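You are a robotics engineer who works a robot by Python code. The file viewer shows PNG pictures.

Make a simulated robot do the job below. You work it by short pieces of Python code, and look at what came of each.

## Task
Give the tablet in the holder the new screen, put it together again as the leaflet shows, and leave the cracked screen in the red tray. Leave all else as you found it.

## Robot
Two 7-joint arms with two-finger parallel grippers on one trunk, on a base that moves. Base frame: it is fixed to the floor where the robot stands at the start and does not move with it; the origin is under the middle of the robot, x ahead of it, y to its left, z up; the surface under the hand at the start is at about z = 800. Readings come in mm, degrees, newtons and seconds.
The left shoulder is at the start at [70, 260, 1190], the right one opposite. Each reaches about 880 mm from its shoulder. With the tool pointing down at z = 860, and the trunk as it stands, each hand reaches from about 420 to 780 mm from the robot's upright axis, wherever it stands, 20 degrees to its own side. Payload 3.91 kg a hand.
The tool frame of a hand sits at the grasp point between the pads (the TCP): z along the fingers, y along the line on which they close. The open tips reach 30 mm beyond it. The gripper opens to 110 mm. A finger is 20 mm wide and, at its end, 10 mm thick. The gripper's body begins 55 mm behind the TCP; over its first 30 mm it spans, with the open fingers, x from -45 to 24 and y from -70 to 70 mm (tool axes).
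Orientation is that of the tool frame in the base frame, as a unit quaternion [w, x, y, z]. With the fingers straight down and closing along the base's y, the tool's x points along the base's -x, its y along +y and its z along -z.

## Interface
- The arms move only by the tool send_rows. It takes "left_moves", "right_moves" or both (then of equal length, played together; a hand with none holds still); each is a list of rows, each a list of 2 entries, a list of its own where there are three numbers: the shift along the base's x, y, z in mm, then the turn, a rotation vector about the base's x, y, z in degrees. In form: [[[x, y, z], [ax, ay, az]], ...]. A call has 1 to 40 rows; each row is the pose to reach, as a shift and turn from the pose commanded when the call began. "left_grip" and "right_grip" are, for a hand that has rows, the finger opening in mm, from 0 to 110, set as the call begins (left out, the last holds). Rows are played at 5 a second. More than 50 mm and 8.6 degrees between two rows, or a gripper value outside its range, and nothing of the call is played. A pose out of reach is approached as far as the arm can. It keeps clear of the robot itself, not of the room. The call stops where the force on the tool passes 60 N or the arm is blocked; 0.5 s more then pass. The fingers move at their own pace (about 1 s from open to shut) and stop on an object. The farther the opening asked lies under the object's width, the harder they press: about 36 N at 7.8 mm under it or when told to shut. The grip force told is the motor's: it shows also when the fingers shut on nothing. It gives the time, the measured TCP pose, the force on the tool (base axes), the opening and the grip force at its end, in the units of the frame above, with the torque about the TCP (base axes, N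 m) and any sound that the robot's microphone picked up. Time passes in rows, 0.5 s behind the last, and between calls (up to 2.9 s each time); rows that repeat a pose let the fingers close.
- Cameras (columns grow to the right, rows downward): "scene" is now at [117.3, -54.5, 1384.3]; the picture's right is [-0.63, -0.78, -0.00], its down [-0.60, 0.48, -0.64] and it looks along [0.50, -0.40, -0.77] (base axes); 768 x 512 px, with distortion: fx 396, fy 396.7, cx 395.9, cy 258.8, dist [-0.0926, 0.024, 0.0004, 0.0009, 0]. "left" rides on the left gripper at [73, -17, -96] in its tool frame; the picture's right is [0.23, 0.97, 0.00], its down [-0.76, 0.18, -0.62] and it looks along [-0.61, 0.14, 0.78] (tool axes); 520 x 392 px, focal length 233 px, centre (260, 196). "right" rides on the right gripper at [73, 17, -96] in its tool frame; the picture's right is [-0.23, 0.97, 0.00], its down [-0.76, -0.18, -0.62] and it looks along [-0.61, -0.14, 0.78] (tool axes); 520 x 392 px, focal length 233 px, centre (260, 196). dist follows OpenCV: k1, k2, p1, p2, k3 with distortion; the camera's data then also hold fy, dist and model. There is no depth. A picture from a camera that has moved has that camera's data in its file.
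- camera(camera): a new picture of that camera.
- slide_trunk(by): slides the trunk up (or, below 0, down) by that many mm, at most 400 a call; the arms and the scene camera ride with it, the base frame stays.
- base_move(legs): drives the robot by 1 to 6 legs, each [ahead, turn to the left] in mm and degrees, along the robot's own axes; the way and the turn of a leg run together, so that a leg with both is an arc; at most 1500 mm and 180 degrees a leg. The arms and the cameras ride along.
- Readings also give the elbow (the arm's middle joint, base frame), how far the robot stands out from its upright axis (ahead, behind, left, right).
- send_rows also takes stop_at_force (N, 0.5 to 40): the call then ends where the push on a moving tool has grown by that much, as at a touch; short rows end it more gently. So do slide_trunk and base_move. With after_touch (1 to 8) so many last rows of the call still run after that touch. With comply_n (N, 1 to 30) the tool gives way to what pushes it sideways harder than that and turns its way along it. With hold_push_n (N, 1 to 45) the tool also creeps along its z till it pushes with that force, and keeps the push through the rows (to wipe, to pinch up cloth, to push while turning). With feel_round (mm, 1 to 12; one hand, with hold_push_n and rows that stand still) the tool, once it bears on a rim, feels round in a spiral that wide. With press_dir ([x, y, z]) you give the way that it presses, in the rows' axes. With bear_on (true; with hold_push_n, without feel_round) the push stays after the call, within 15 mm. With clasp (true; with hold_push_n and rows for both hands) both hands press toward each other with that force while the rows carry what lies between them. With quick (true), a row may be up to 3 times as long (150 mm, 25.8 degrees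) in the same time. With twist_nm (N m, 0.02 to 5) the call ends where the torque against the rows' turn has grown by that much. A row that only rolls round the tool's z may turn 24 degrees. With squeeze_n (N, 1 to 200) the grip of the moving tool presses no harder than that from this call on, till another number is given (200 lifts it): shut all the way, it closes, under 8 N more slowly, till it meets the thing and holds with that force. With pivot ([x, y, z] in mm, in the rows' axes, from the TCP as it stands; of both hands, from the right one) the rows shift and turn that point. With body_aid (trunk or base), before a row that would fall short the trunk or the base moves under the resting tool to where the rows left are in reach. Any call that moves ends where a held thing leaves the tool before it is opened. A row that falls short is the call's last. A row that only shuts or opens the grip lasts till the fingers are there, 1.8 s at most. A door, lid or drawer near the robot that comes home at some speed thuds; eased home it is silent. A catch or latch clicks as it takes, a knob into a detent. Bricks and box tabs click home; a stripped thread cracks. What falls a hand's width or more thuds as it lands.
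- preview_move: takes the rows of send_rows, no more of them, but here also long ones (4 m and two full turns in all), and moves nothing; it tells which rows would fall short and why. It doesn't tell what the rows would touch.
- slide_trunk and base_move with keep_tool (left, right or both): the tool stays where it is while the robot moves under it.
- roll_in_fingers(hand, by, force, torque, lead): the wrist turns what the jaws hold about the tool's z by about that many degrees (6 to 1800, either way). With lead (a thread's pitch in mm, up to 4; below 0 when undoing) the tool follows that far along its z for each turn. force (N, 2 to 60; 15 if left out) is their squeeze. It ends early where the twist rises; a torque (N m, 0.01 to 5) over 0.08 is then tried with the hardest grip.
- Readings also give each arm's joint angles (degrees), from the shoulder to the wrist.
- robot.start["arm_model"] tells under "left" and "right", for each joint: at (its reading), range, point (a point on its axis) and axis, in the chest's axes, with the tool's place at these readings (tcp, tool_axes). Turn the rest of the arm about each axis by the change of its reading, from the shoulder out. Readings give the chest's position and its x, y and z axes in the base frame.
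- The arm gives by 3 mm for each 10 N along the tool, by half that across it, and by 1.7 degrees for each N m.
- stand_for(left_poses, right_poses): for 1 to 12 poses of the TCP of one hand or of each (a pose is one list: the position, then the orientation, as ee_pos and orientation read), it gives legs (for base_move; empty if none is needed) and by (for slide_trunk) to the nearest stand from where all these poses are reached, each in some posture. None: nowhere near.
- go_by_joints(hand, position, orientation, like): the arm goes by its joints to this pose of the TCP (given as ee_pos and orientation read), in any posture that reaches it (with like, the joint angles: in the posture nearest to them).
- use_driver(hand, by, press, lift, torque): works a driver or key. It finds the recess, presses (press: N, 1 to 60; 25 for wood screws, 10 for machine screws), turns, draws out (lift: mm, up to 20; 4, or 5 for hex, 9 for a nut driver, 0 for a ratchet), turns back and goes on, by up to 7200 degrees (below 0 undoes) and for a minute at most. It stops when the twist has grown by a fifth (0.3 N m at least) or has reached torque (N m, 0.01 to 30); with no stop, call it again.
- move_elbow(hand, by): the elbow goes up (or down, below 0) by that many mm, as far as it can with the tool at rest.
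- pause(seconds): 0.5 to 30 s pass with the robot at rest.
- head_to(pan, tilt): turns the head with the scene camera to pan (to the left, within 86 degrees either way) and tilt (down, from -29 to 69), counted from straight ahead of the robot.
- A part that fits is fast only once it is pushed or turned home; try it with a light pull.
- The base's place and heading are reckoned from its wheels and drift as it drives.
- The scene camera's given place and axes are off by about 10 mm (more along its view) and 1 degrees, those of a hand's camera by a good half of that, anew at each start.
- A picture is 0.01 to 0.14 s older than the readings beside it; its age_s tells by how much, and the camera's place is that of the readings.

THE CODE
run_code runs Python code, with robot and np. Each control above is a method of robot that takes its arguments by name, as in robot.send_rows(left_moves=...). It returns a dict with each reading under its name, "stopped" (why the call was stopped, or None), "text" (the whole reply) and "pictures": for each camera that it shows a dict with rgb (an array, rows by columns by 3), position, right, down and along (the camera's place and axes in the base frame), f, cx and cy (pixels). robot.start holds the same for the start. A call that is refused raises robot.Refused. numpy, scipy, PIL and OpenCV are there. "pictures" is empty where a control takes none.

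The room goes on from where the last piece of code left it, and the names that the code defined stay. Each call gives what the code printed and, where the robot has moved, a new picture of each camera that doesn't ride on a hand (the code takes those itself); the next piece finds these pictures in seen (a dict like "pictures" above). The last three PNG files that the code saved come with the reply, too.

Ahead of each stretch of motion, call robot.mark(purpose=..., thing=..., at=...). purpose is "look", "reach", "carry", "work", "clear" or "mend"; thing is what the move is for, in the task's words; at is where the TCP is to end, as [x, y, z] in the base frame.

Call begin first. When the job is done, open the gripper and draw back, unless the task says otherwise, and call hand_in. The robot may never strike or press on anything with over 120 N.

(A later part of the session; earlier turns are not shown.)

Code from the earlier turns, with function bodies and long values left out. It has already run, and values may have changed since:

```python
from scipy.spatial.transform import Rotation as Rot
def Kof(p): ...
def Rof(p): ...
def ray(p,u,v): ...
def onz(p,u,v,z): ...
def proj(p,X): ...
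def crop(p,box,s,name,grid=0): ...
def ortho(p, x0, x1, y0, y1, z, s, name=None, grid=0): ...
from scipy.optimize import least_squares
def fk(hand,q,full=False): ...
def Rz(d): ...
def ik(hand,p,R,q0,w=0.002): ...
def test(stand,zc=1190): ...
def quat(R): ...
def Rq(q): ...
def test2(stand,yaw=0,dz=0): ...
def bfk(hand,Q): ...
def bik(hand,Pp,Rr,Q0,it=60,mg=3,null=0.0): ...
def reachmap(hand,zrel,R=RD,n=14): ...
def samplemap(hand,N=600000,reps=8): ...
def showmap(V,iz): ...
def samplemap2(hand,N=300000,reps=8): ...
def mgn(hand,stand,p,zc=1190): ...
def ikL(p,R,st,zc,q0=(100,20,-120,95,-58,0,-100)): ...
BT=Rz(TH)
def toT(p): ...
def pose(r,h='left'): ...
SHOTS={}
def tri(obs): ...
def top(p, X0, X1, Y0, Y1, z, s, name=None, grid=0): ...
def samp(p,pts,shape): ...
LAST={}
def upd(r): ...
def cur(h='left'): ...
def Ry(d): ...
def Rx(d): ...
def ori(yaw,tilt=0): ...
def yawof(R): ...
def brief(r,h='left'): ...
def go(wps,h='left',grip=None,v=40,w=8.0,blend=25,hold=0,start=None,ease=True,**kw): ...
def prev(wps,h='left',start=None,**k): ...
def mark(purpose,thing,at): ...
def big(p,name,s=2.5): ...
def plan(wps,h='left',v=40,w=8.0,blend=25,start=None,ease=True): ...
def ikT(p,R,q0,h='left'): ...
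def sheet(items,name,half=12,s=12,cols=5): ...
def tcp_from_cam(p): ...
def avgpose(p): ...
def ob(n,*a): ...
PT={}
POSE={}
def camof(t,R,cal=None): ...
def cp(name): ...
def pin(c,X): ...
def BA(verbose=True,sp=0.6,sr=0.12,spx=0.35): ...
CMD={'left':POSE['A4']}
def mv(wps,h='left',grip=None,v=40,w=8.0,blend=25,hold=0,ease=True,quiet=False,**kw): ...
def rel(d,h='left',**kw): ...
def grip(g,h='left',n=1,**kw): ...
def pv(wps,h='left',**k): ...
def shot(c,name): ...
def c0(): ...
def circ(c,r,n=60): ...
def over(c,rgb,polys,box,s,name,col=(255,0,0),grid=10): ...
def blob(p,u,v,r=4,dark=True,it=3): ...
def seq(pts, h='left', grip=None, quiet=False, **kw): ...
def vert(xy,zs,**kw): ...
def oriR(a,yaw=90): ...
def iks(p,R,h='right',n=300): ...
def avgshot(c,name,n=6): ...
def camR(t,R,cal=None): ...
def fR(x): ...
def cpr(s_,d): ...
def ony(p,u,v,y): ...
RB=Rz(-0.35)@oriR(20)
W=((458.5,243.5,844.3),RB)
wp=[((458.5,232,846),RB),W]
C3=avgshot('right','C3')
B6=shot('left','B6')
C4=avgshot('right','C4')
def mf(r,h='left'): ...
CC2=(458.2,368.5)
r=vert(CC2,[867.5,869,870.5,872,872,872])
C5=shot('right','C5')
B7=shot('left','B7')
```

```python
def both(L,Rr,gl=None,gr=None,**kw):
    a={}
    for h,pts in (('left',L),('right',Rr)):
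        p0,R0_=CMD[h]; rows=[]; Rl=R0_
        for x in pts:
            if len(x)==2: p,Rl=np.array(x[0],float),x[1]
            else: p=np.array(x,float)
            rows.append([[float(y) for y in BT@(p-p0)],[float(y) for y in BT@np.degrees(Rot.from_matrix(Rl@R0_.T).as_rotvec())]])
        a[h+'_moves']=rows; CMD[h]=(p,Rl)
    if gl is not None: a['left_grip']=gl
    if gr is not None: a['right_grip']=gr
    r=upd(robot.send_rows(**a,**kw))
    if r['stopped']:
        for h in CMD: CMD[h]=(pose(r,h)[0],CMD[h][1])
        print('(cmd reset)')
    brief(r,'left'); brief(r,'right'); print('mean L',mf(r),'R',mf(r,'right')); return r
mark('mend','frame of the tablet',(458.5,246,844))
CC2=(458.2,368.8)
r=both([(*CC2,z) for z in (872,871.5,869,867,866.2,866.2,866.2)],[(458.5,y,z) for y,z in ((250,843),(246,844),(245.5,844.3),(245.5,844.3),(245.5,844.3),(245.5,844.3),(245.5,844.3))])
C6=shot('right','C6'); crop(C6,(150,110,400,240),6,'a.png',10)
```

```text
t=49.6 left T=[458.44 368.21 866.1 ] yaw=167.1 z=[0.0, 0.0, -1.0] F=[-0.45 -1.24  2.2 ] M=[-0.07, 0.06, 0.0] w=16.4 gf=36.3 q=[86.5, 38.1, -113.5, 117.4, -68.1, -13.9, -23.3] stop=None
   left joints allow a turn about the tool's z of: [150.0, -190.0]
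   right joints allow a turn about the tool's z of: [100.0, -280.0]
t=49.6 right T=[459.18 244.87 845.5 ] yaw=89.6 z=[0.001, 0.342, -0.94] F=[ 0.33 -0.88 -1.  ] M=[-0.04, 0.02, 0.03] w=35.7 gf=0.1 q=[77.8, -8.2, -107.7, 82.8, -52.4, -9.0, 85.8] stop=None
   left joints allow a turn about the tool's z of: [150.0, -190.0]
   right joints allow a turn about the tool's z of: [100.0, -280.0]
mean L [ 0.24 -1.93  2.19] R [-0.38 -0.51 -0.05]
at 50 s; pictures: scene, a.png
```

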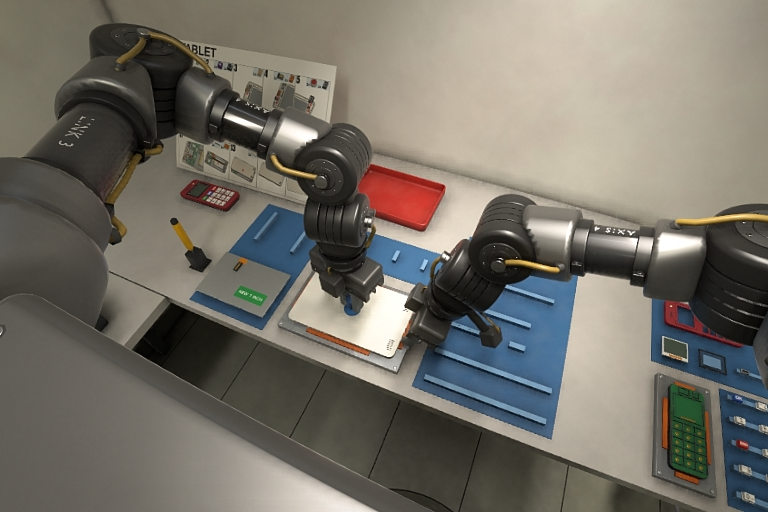

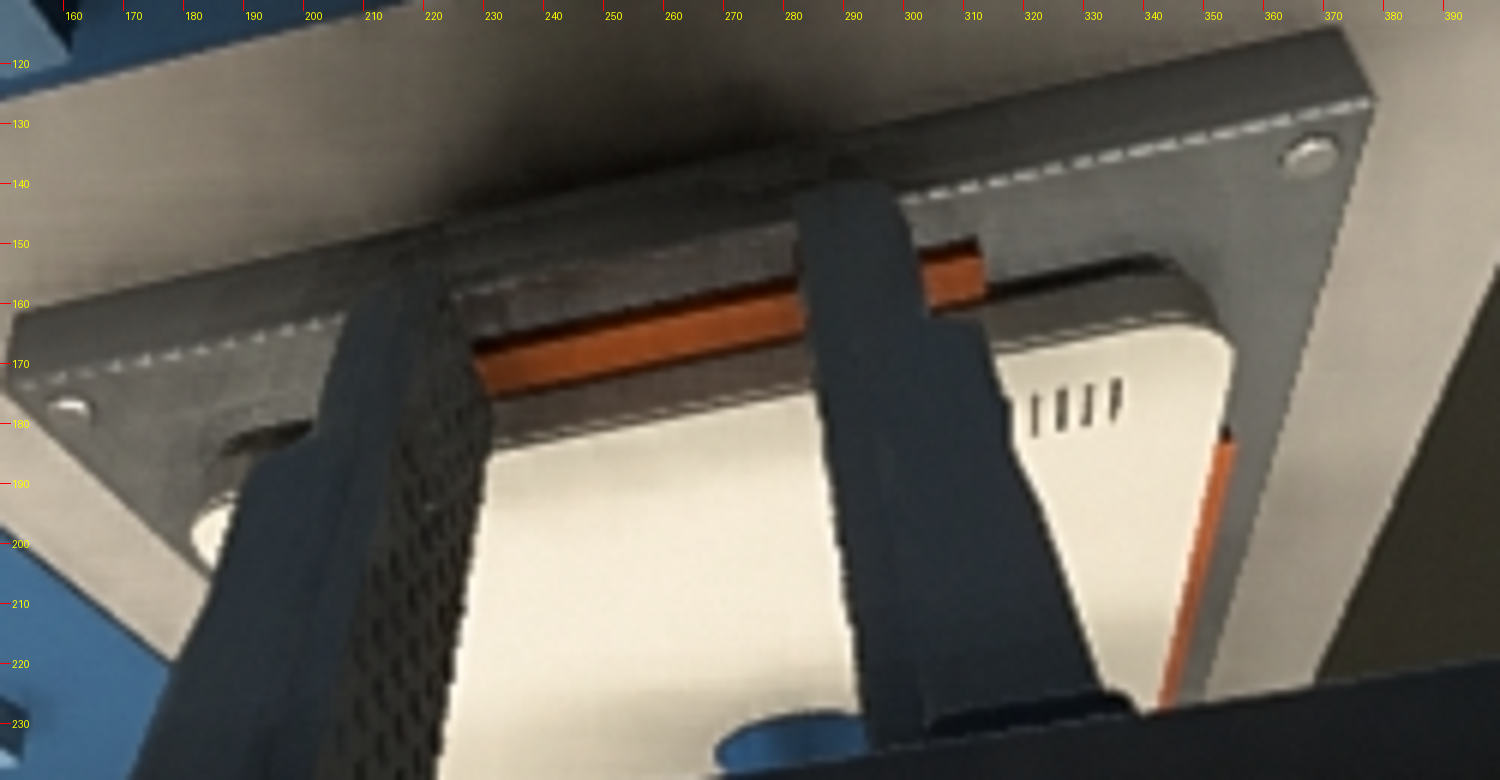

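```python
mark('work','frame of the tablet',(458.5,264,843.3))
n=6
r=both([(458.2,368.8+2.6*(i+1)/n,866.2) for i in range(n)]+[(458.2,371.4,866.2)]*2,[(458.5,245.5+18.5*(i+1)/n,844.3-1.0*(i+1)/n) for i in range(n)]+[(458.5,264,843.3)]*2)
C7=shot('right','C7'); crop(C7,(150,110,400,240),6,'a.png',10)
```

```text
t=51.3 left T=[458.32 368.13 866.1 ] yaw=167.1 z=[0.001, 0.003, -1.0] F=[ 0.65 -1.35 -0.3 ] M=[-0.04, -0.11, 0.03] w=16.4 gf=35.9 q=[86.4, 38.6, -113.6, 117.4, -67.9, -14.2, -23.7] stop=None
   left joints allow a turn about the tool's z of: [150.0, -190.0]
   right joints allow a turn about the tool's z of: [110.0, -280.0]
t=51.3 right T=[461.36 249.64 843.8 ] yaw=89.6 z=[0.0, 0.312, -0.95] F=[ -2.56 -29.67   3.7 ] M=[-0.7, -0.0, 0.04] w=35.4 gf=0.0 q=[78.0, -10.6, -107.8, 79.6, -54.5, -8.0, 86.0] stop=None
   left joints allow a turn about the tool's z of: [150.0, -190.0]
   right joints allow a turn about the tool's z of: [110.0, -280.0]
mean L [ 1.69 -1.17 -0.19] R [ -2.4  -29.11   3.14]
at 51 s; pictures: scene, a.png
```

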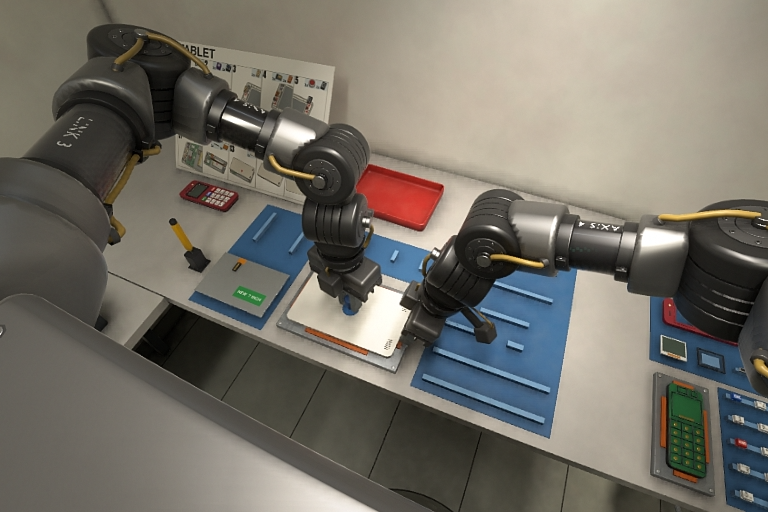

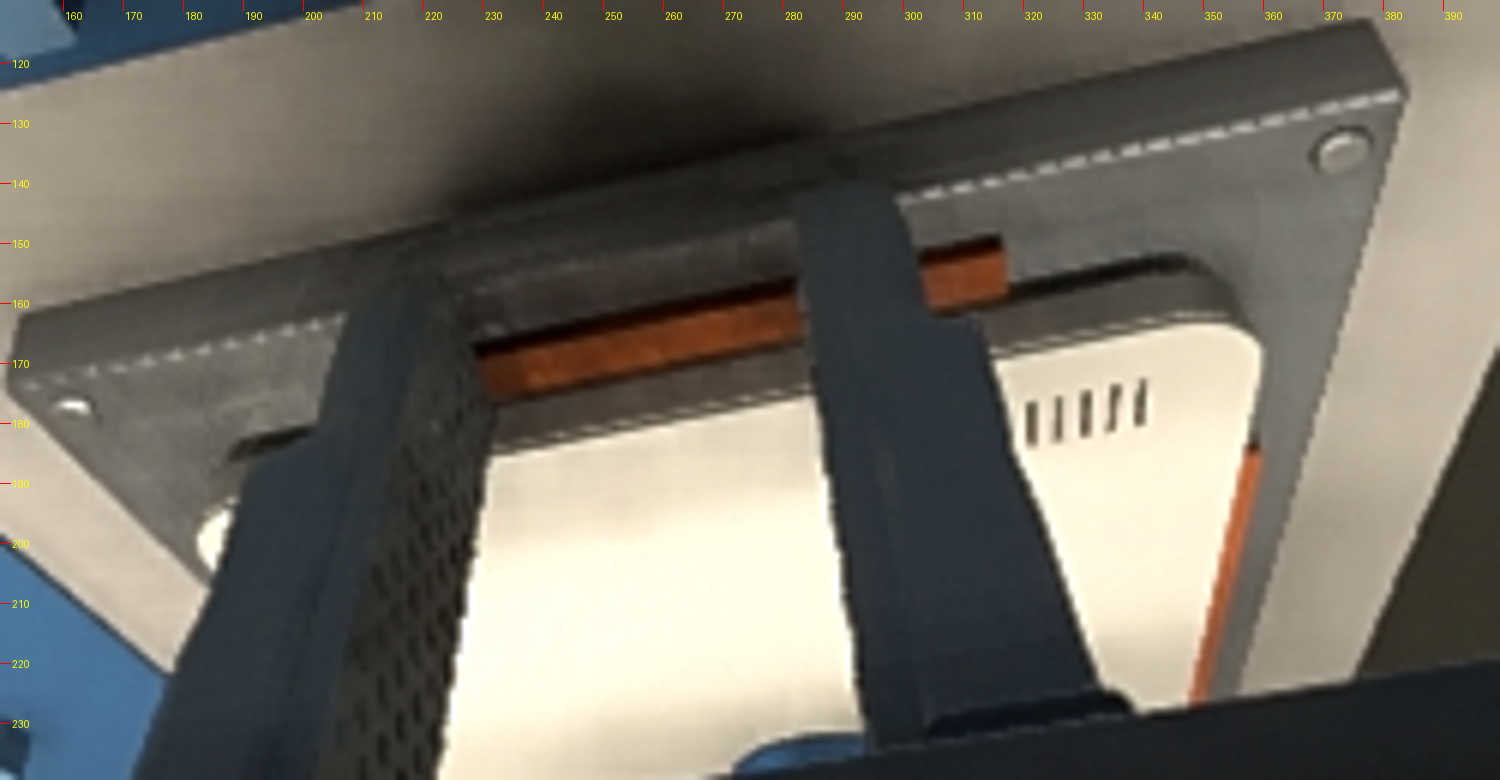

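```python
CC2=(458.6,371.2)
mark('work','back cover',(*CC2,870.3))
r=vert(CC2,[867.7,869.2,870.3,870.3,870.3]); print(mf(r),mf(r,'right'))
C8=shot('right','C8'); crop(C8,(150,110,400,240),6,'a.png',10)
B8=shot('left','B8'); big(B8,'b.png',2.5)
```

```text
t=52.4 left T=[458.24 368.76 868.4 ] yaw=167.2 z=[0.0, 0.0, -1.0] F=[ 3.2  -1.86 -3.7 ] M=[-0.11, -0.11, -0.03] w=16.4 gf=35.5 q=[86.7, 38.7, -113.5, 117.7, -68.1, -13.9, -23.6] stop=None
   left joints allow a turn about the tool's z of: [150.0, -190.0]
   meas-cmd [-0.36 -2.44 -1.9 ] [0.   0.   0.24]
[ 2.57 -2.1  -4.88] [ -1.82 -28.06   3.98]
B8 camTCP-cmd [ 0.13 -4.4  -4.04] [0.11 0.05 0.2 ]
at 52 s; pictures: scene, a.png, b.png
```

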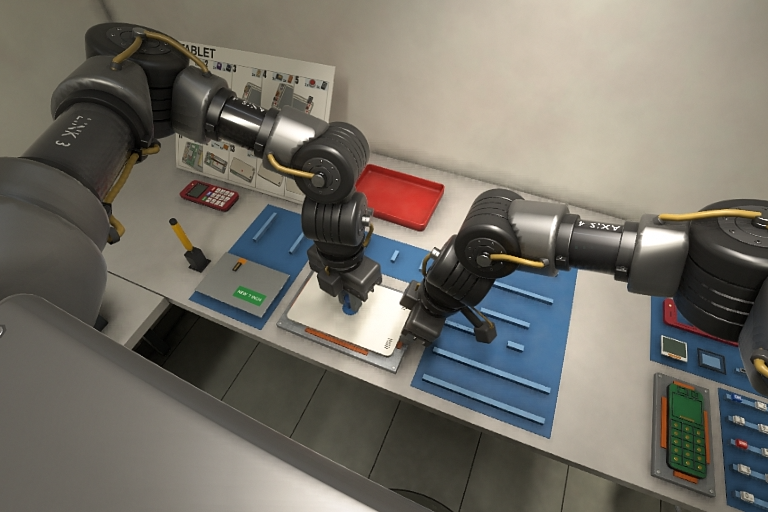

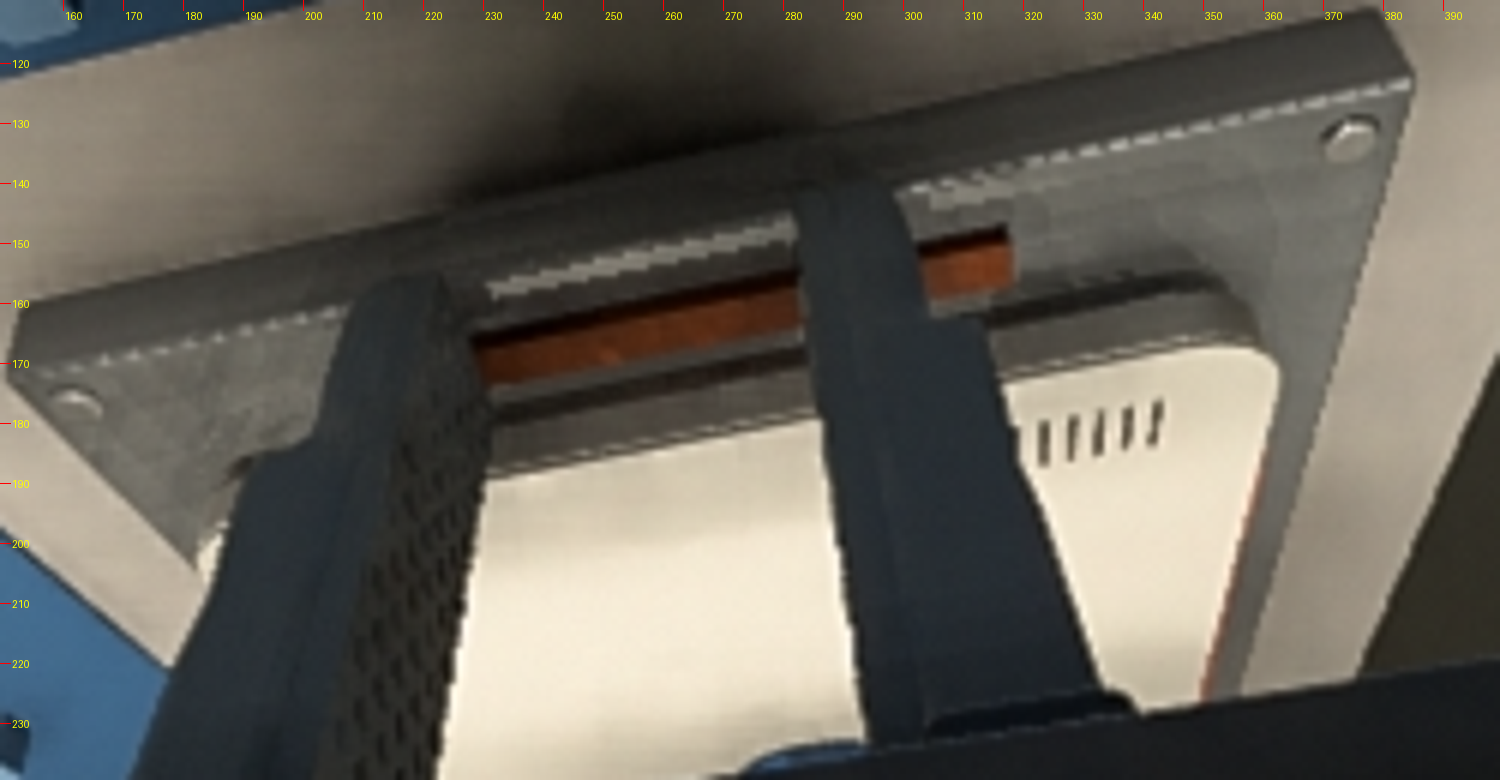

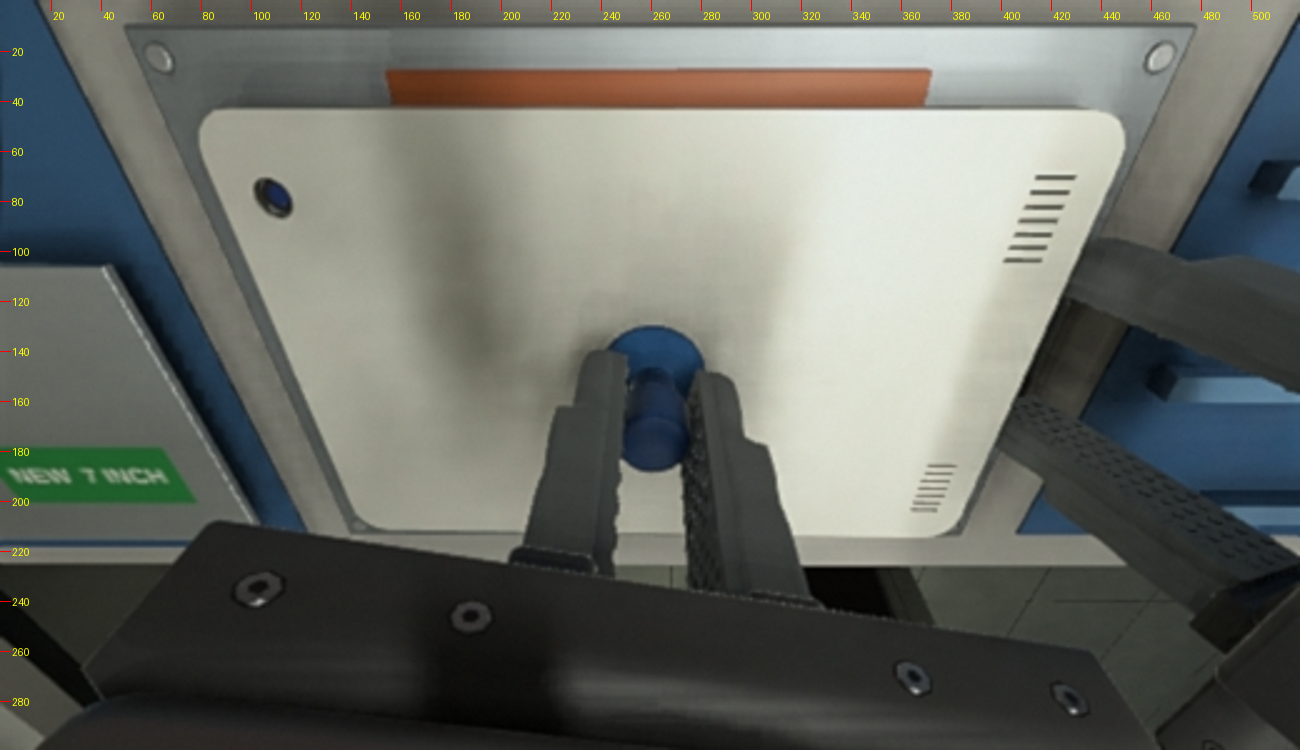

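```python
mark('mend','frame of the tablet',(458.5,246,845.8))
r=both([(458.4,y,z) for y,z in ((370.3,870.3),(369.3,870.3),(368.5,869.5),(368.2,867.5),(368.2,866.2),(368.2,866.2),(368.2,866.2))],
       [(458.5,y,z) for y,z in ((258,843.3),(251,843.8),(246,844.8),(245.5,845.8),(245.5,845.8),(245.5,845.8),(245.5,845.8))])
C9=shot('right','C9'); crop(C9,(200,140,300,200),12,'a.png',5)
if abs(LAST['left_ft_force'][2])<4:
    mark('work','frame of the tablet',(458.5,260,845.8)); n=4
    r=both([(458.4,368.2+2.0*(i+1)/n,866.0) for i in range(n)]+[(458.4,370.2,866.0)]*2,[(458.5,245.5+14.5*(i+1)/n,845.8) for i in range(n)]+[(458.5,260,845.8)]*2)
    C10=shot('right','C10'); crop(C10,(200,140,300,200),12,'b.png',5)
    r=seq([(458.5,260,844.5),(458.5,260,843.2),(458.5,260,843.2),(458.5,260,843.2)],'right'); print(mf(r,'right'))
    C11=shot('right','C11'); crop(C11,(200,140,300,200),12,'c.png',5)
```

```text
t=54.1 left T=[458.59 368.48 866.6 ] yaw=167.2 z=[-0.003, 0.005, -1.0] F=[-0.71 -0.47  3.7 ] M=[-0.04, 0.03, 0.08] w=16.4 gf=35.7 q=[86.2, 37.9, -113.5, 117.2, -68.2, -14.1, -23.1] stop=None
   left joints allow a turn about the tool's z of: [150.0, -190.0]
   right joints allow a turn about the tool's z of: [100.0, -280.0]
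t=54.1 right T=[457.34 244.32 846.  ] yaw=89.7 z=[0.001, 0.344, -0.939] F=[0.96 0.22 0.3 ] M=[-0.04, 0.02, 0.03] w=35.7 gf=0.1 q=[78.0, -8.2, -108.1, 82.9, -52.0, -8.9, 86.0] stop=None
   left joints allow a turn about the tool's z of: [150.0, -190.0]
   right joints allow a turn about the tool's z of: [100.0, -280.0]
mean L [-0.24  0.23  3.93] R [-0.06  0.36  0.22]
t=56.0 left T=[458.65 368.78 866.7 ] yaw=167.2 z=[-0.004, -0.0, -1.0] F=[-0.88 -4.92  3.6 ] M=[-0.18, 0.06, 0.08] w=16.4 gf=36.6 q=[86.1, 38.7, -113.5, 117.1, -67.7, -14.1, -24.1] stop=None
   left joints allow a turn about the tool's z of: [150.0, -200.0]
   right joints allow a turn about the tool's z of: [110.0, -280.0]
t=56.0 right T=[459.97 248.79 844.7 ] yaw=89.5 z=[0.003, 0.317, -0.948] F=[ -0.11 -21.49  -0.7 ] M=[-0.6, 0.07, 0.01] w=35.7 gf=0.2 q=[78.1, -10.4, -108.2, 80.1, -53.8, -8.0, 86.2] stop=None
   left joints allow a turn about the tool's z of: [150.0, -200.0]
   right joints allow a turn about the tool's z of: [110.0, -280.0]
mean L [-1.03 -1.05  1.5 ] R [ -0.32 -22.74   0.47]
t=56.8 right T=[460.16 249.26 841.6 ] yaw=89.5 z=[0.003, 0.319, -0.948] F=[ -0.43 -22.04   0.5 ] M=[-0.54, 0.01, 0.0] w=35.7 gf=0.1 q=[77.9, -10.3, -108.3, 80.1, -53.6, -8.2, 86.1] stop=None
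   right joints allow a turn about the tool's z of: [110.0, -280.0]
   meas-cmd [  1.66 -10.74  -1.6 ] [-1.38 -0.02 -0.13]
[ -0.03 -22.03   0.63]
at 57 s; pictures: scene, a.png, b.png, c.png
```

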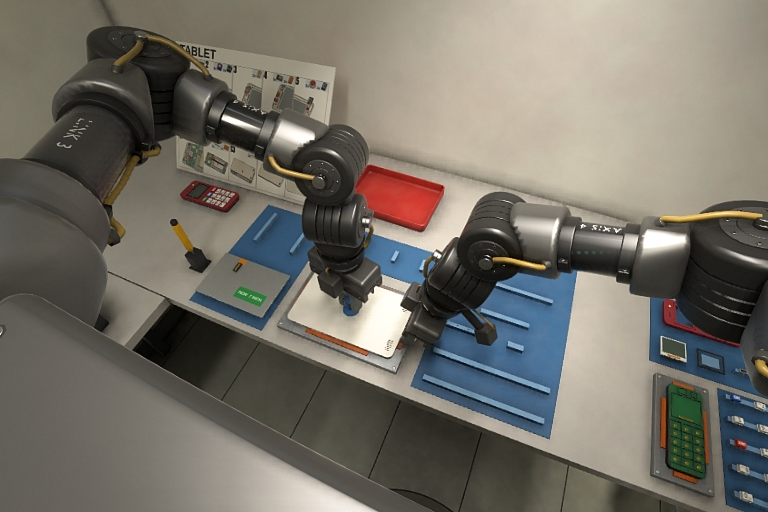

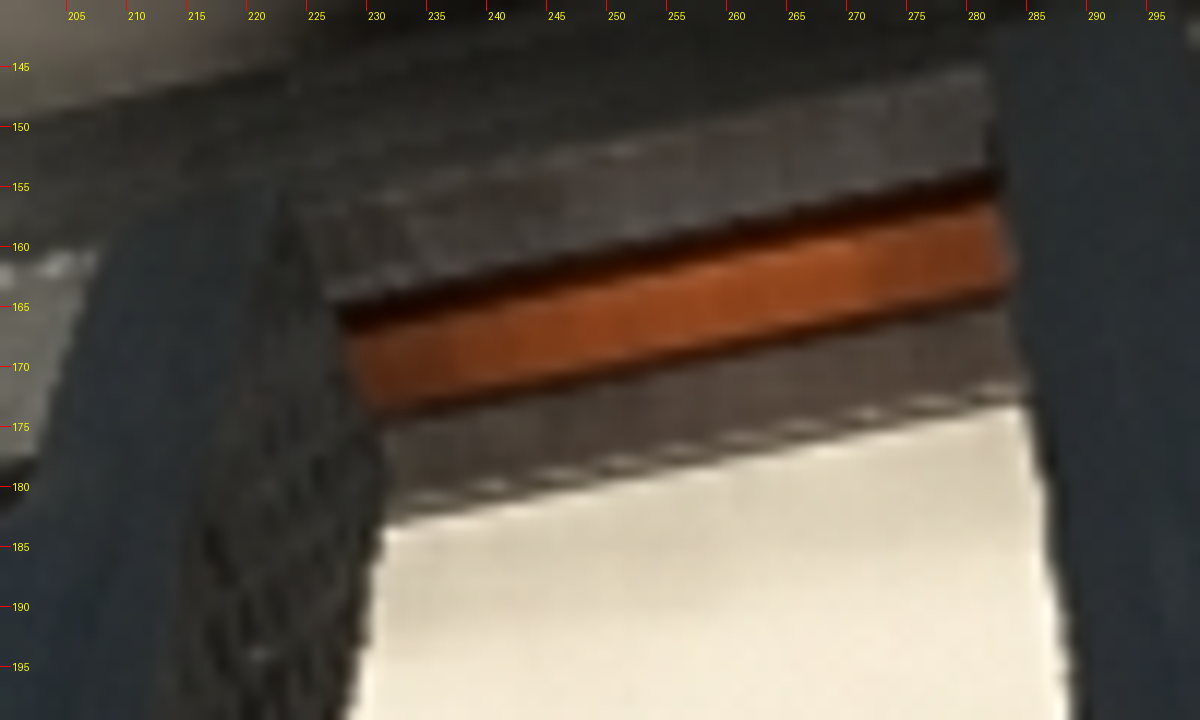

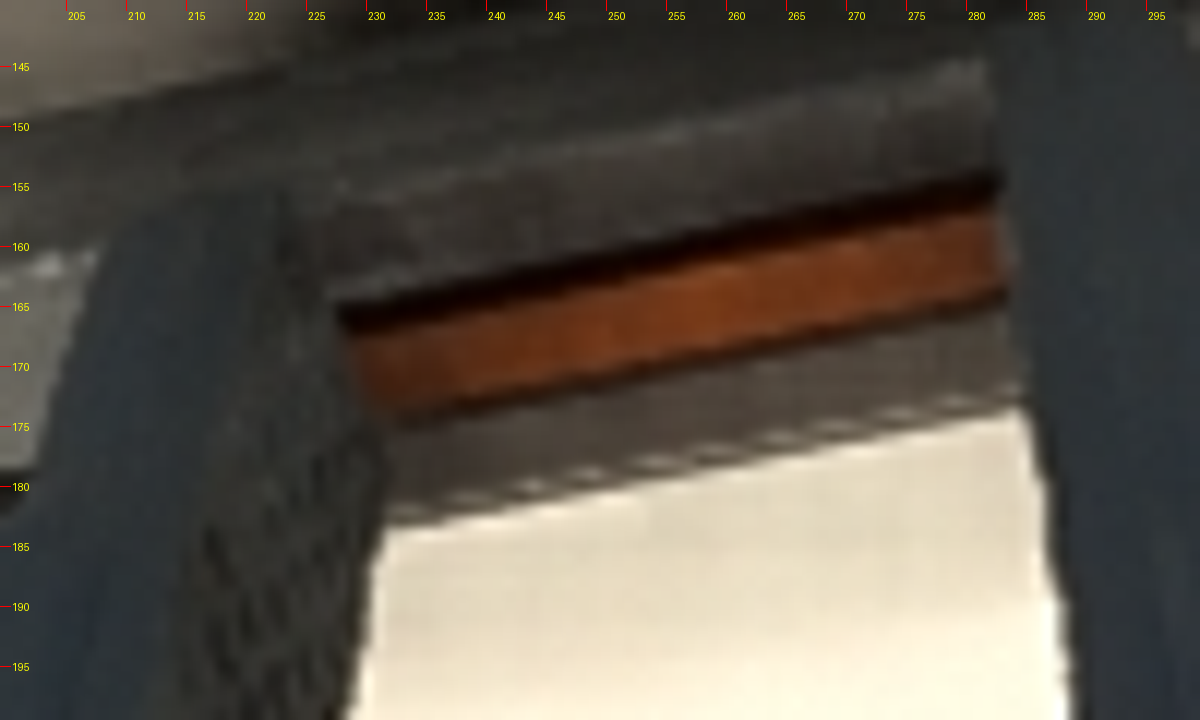

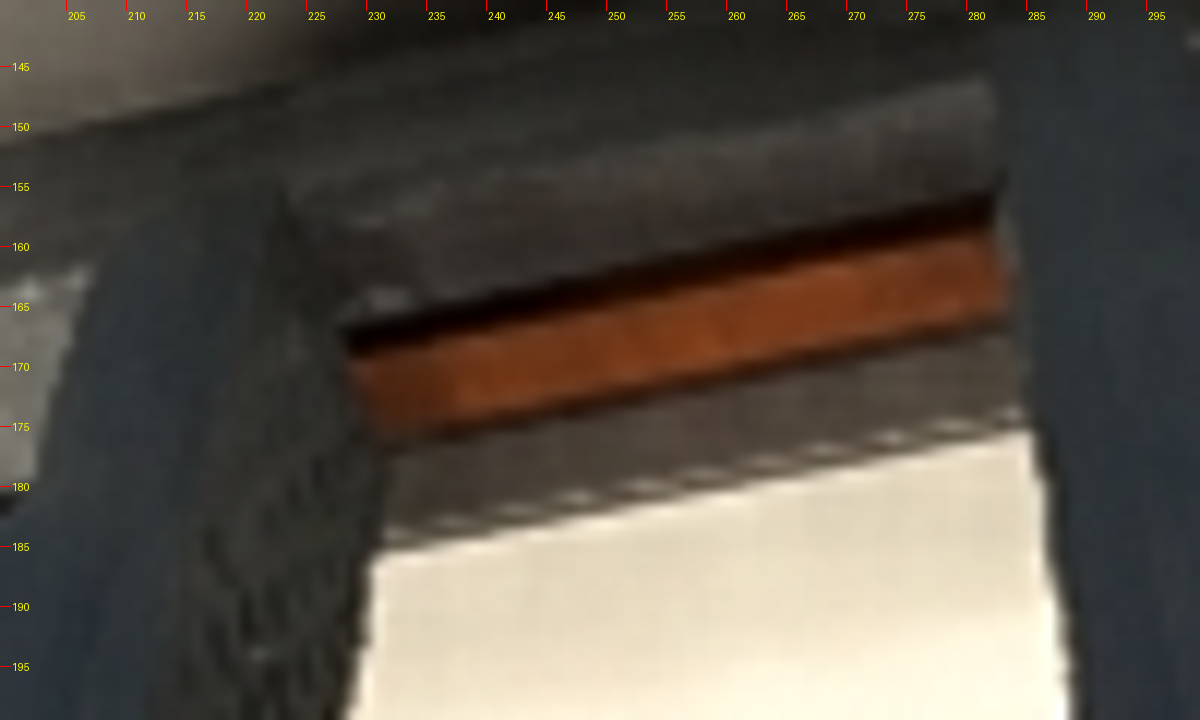

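```python
RP=Rz(-0.35)@oriR(28,180)
mark('mend','frame of the tablet',(458.5,257,852.8))
r=both([(458.3,369.2,866.2),(458.2,368.2,866.3),(458.2,367.9,866.3)],[(458.5,251,844),(458.5,242,846),(458.5,236,850)])
wp=[((458.5,232,866),Rz(-0.35)@oriR(24,135)),((458.5,245,858),RP),((458.5,257,852.8),RP)]
pv(wp,'right',v=15,blend=6); pv(wp+[((458.5,278,852.8),RP)],'right',v=15,blend=6)
```

```text
t=57.9 left T=[458.67 368.88 866.7 ] yaw=167.1 z=[0.0, -0.004, -1.0] F=[-0.25 -3.82  4.8 ] M=[-0.15, 0.03, 0.03] w=16.4 gf=35.5 q=[86.1, 38.3, -113.3, 117.1, -67.9, -14.0, -23.8] stop=None
   left joints allow a turn about the tool's z of: [150.0, -190.0]
   right joints allow a turn about the tool's z of: [100.0, -280.0]
t=57.9 right T=[458.24 236.6  849.2 ] yaw=89.9 z=[0.001, 0.344, -0.939] F=[-0.33 -0.14 -0.1 ] M=[-0.04, -0.03, -0.01] w=35.7 gf=0.0 q=[78.2, -6.6, -107.3, 85.1, -52.8, -9.5, 86.2] stop=None
   left joints allow a turn about the tool's z of: [150.0, -190.0]
   right joints allow a turn about the tool's z of: [100.0, -280.0]
mean L None R None
13 rows
every row is in reach
15 rows
every row is in reach
at 58 s; pictures: scene
```

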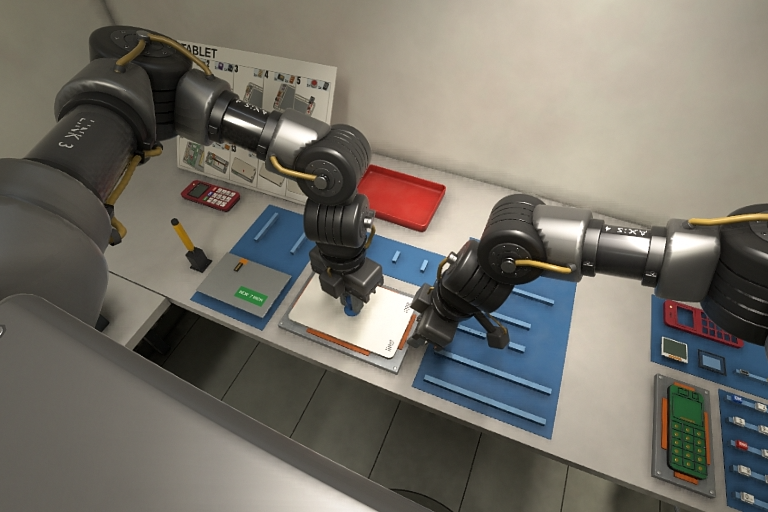

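```python
r=mv(wp,'right',v=15,blend=6,grip=22); brief(r,'left')
C12=avgshot('right','C12'); big(C12,'a.png',2.5); crop(C12,(200,100,320,200),12,'b.png',5)
B9=shot('left','B9'); big(B9,'c.png',2.5)
```

```text
t=61.0 right T=[457.91 256.85 853.2 ] yaw=179.7 z=[-0.002, 0.466, -0.885] F=[0.27 0.35 0.4 ] M=[-0.04, -0.0, -0.01] w=21.8 gf=0.0 q=[86.2, -8.9, -121.9, 88.0, -30.8, -4.6, 3.3] stop=None
   right joints allow a turn about the tool's z of: [200.0, -190.0]
   meas-cmd [-0.59 -0.15  0.4 ] [-0.19  0.28  0.07]
t=61.0 left T=[459.61 369.5  867.4 ] yaw=167.2 z=[-0.0, -0.007, -1.0] F=[-0.08 -4.98  5.3 ] M=[-0.21, -0.02, 0.05] w=16.4 gf=36.1 q=[87.6, 38.3, -114.7, 117.8, -66.9, -13.5, -23.3] stop=None
   right joints allow a turn about the tool's z of: [200.0, -190.0]
B9 camTCP-cmd [ 1.01  0.79 -0.6 ] [-0.38  0.15  0.22]
at 61 s; pictures: scene, a.png, b.png, c.png
```

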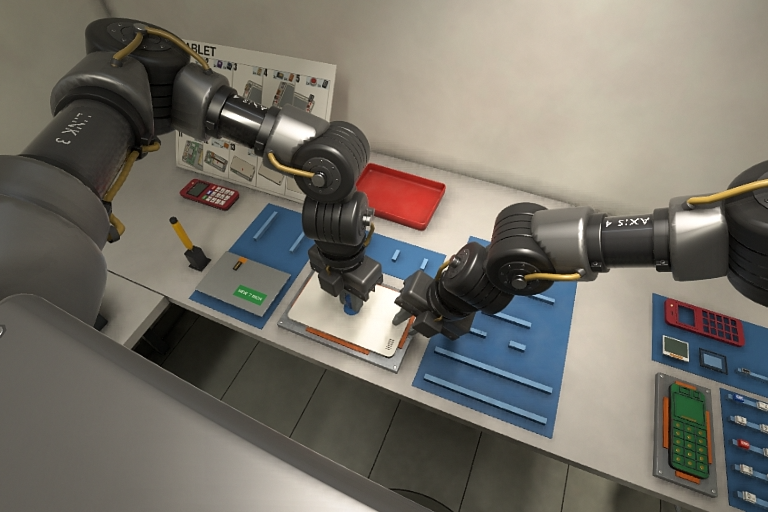

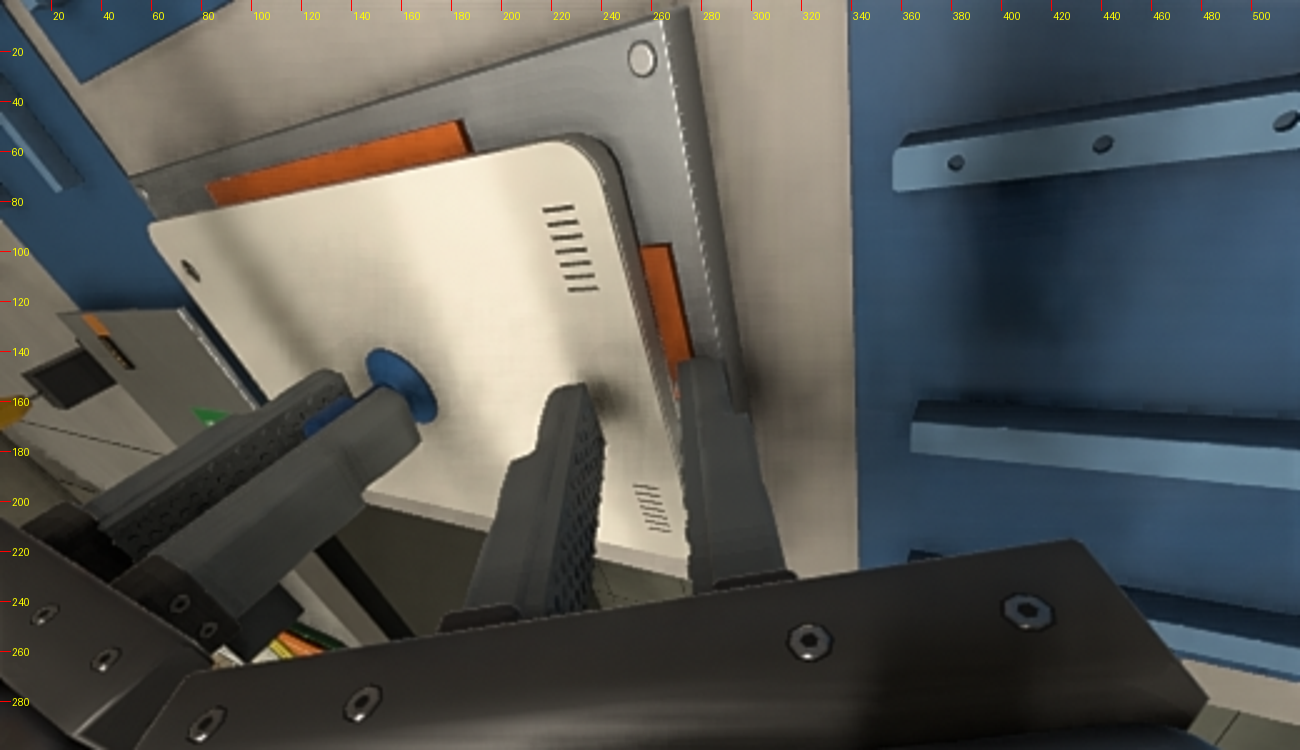

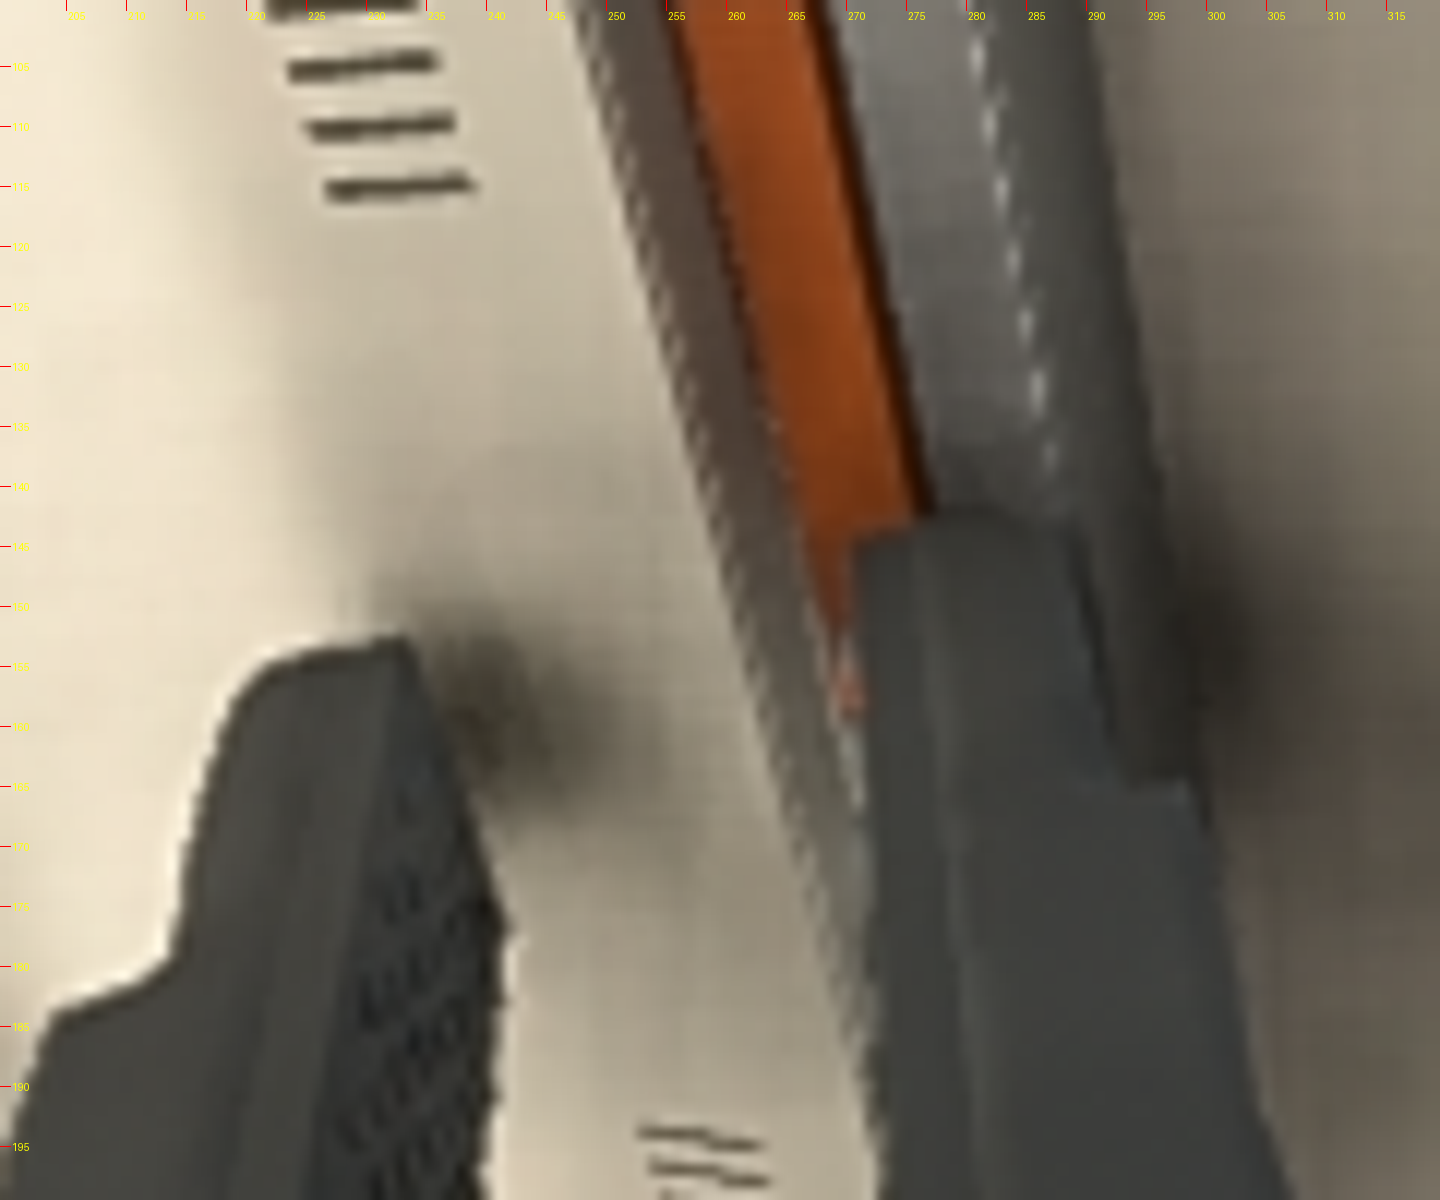

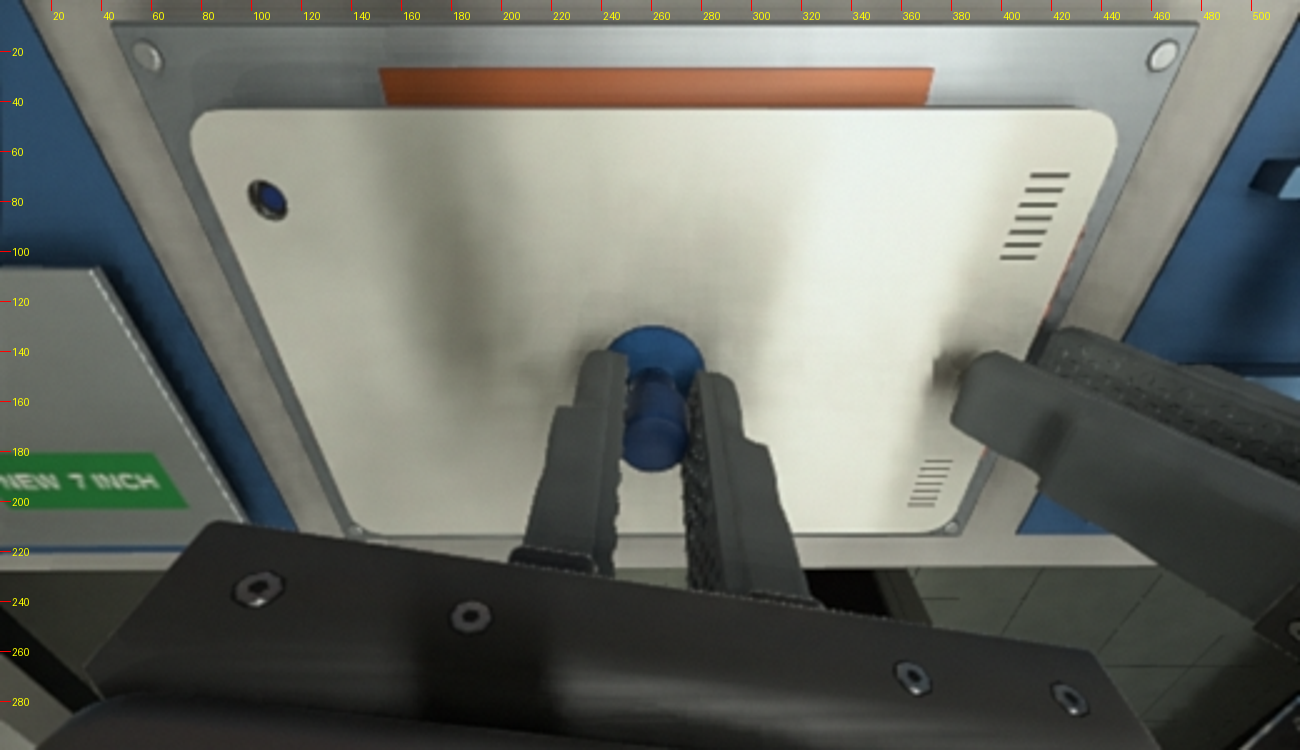

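```python
PT['h3']=np.array([501.85,162.3,810.2]); PT['h4']=np.array([501.72,142.3,810.2])
def pnp(name,obs,hand='left',sp=1.5,sr=0.3,spx=0.4,show=True):
    p=SHOTS[name]; t,R=p['cmd']; cf=camof if hand=='left' else camR
    def f(d):
        c=cf(t+d[:3],Rot.from_rotvec(np.radians(d[3:])).as_matrix()@R)
        return np.concatenate([d/([sp]*3+[sr]*3)]+[(pin(c,PT[n])-uv)/spx for n,uv in obs.items()])
    s=least_squares(f,np.zeros(6),loss='soft_l1',f_scale=2); d=s.x
    tt,RR=t+d[:3],Rot.from_rotvec(np.radians(d[3:])).as_matrix()@R
    if hand=='left': POSE[name]=(tt,RR)
    c=cf(tt,RR); c['rgb']=p['rgb']; c['tcp']=tt; c['R']=RR
    if show: print(name,'true-cmd',d,'res px',{n:np.round(pin(c,PT[n])-uv,1).tolist() for n,uv in obs.items()})
    return c
o=dict(hFR=(256.3,22.7),h1=blob(C12,381.6,64.4,5),h2=blob(C12,440.4,56.8,5.5),h3=blob(C12,513.5,47.7,5),oFR=(184,47.3),lens=blob(C12,76,107.5,6))
PT['lens'][2]=821.7; PT['lens'][:2]=onz(cp('B1'),135.2,64.2,821.7)[:2]
c=pnp('C12',o,'right')
print('pad edge',c['tcp']+c['R']@[9.5,11.7,29.6],proj(c,c['tcp']+c['R']@[9.5,11.7,29.6]))
over(c,C12['rgb'],[np.array([[500,y,z],[420,y,z]]) for y,z in ((266,821.7),(265.5,820.3),(265.5,812.7),(257.5,812.7))],(200,100,320,200),12,'b.png')
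```

```text
C12 true-cmd [-0.23 -0.57 -2.63  0.07 -0.06 -0.06] res px {'hFR': [0.5, 0.1], 'h1': [0.1, -0.3], 'h2': [0.4, -0.1], 'h3': [-0.4, 0.1], 'oFR': [-2.5, 0.4], 'lens': [0.2, -0.3]}
pad edge [467.83 259.97 818.56] [[269.88 144.55]]
at 61 s; pictures: b.png
```

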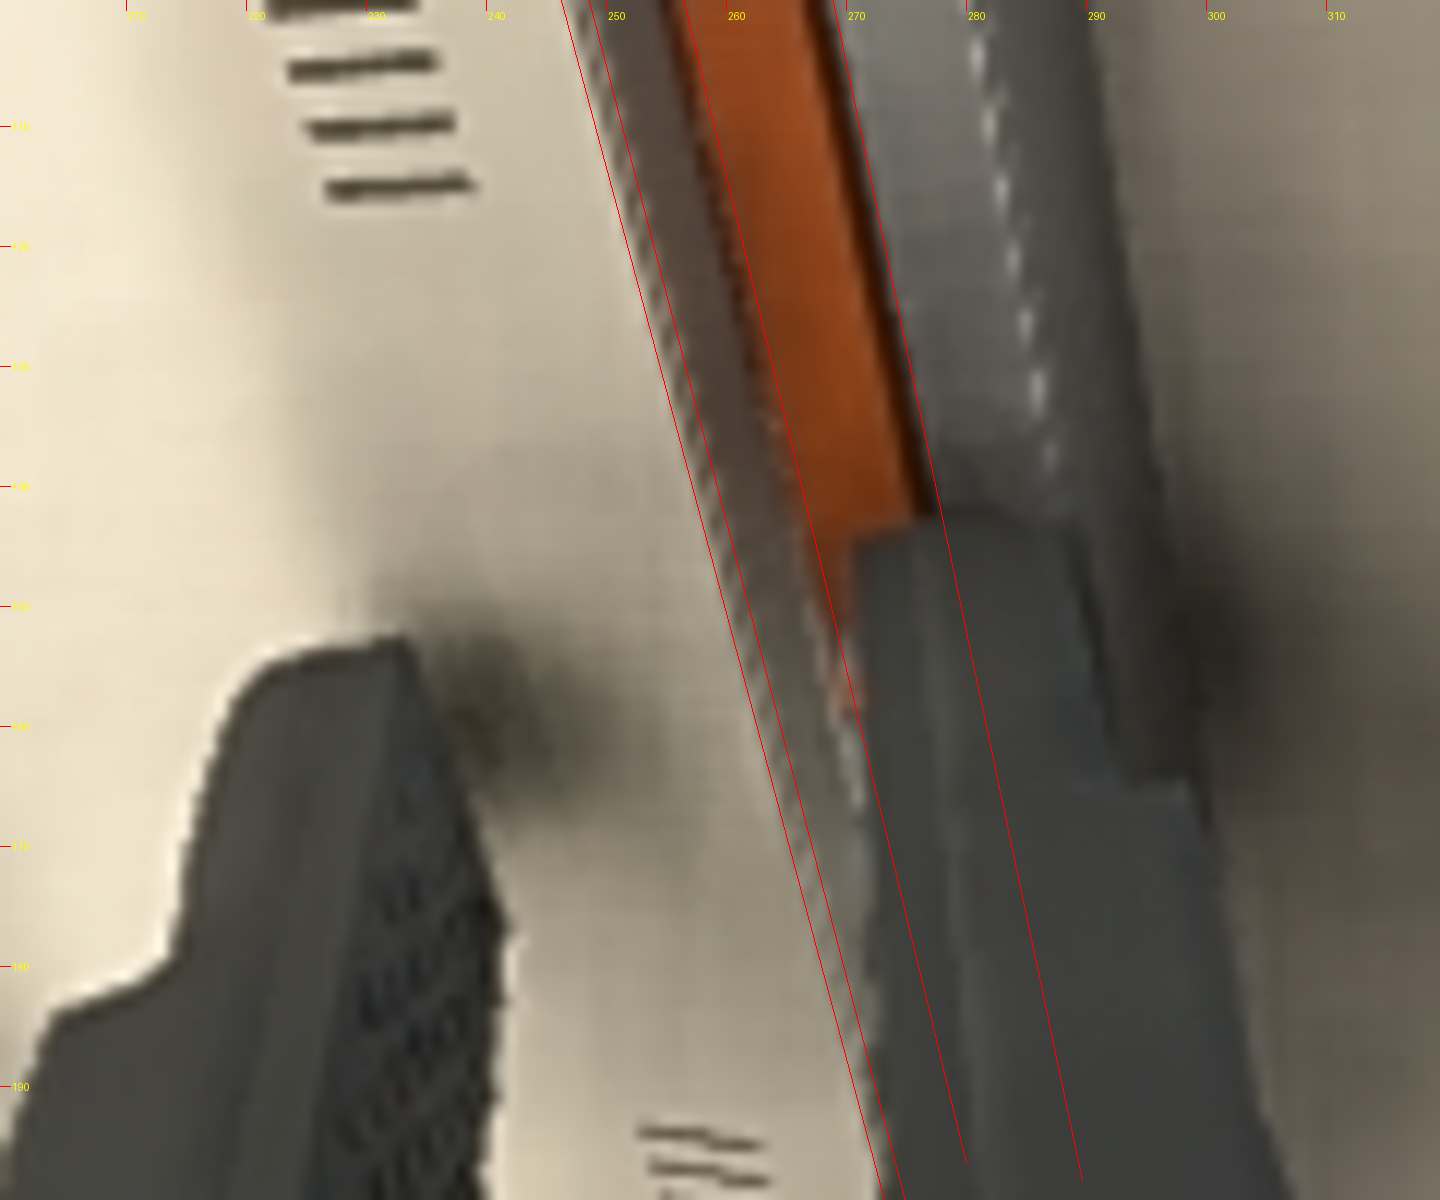

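```python
mark('work','frame of the tablet',(458.5,275,851.5))
r=both([(458.2,367.9,866.5),(458.2,367.7,867),(458.2,367.7,867.2),(458.2,368,867.2),(458.2,368.3,867.2),(458.2,368.3,867.2),(458.2,368.3,867.2),(458.2,368.3,867.2),(458.2,368.3,867.2)],
  [(458.5,y,z) for y,z in ((260.5,853),(263.5,853.2),(267,853.2),(271,853.2),(275,853.2),(275,852.2),(275,851.2),(275,851.2),(275,851.2))])
C13=shot('right','C13'); crop(C13,(200,100,320,200),12,'b.png',5)
```

```text
t=62.8 left T=[459.61 368.99 867.2 ] yaw=167.2 z=[-0.0, 0.004, -1.0] F=[ 1.73 -1.57  1.2 ] M=[-0.05, -0.07, 0.03] w=16.4 gf=36.1 q=[87.5, 38.2, -114.8, 117.7, -67.2, -13.7, -23.1] stop=None
   left joints allow a turn about the tool's z of: [150.0, -190.0]
   right joints allow a turn about the tool's z of: [210.0, -190.0]
t=62.8 right T=[458.83 264.52 853.4 ] yaw=179.7 z=[-0.002, 0.443, -0.896] F=[ -2.49 -22.14   7.4 ] M=[-0.66, 0.13, 0.03] w=23.8 gf=7.0 q=[84.5, -10.3, -118.5, 85.0, -36.0, -4.3, 2.2] stop=None
   left joints allow a turn about the tool's z of: [150.0, -190.0]
   right joints allow a turn about the tool's z of: [210.0, -190.0]
mean L [ 1.56 -1.08  0.53] R [ -3.04 -21.38   8.51]
at 63 s; pictures: scene, b.png
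```

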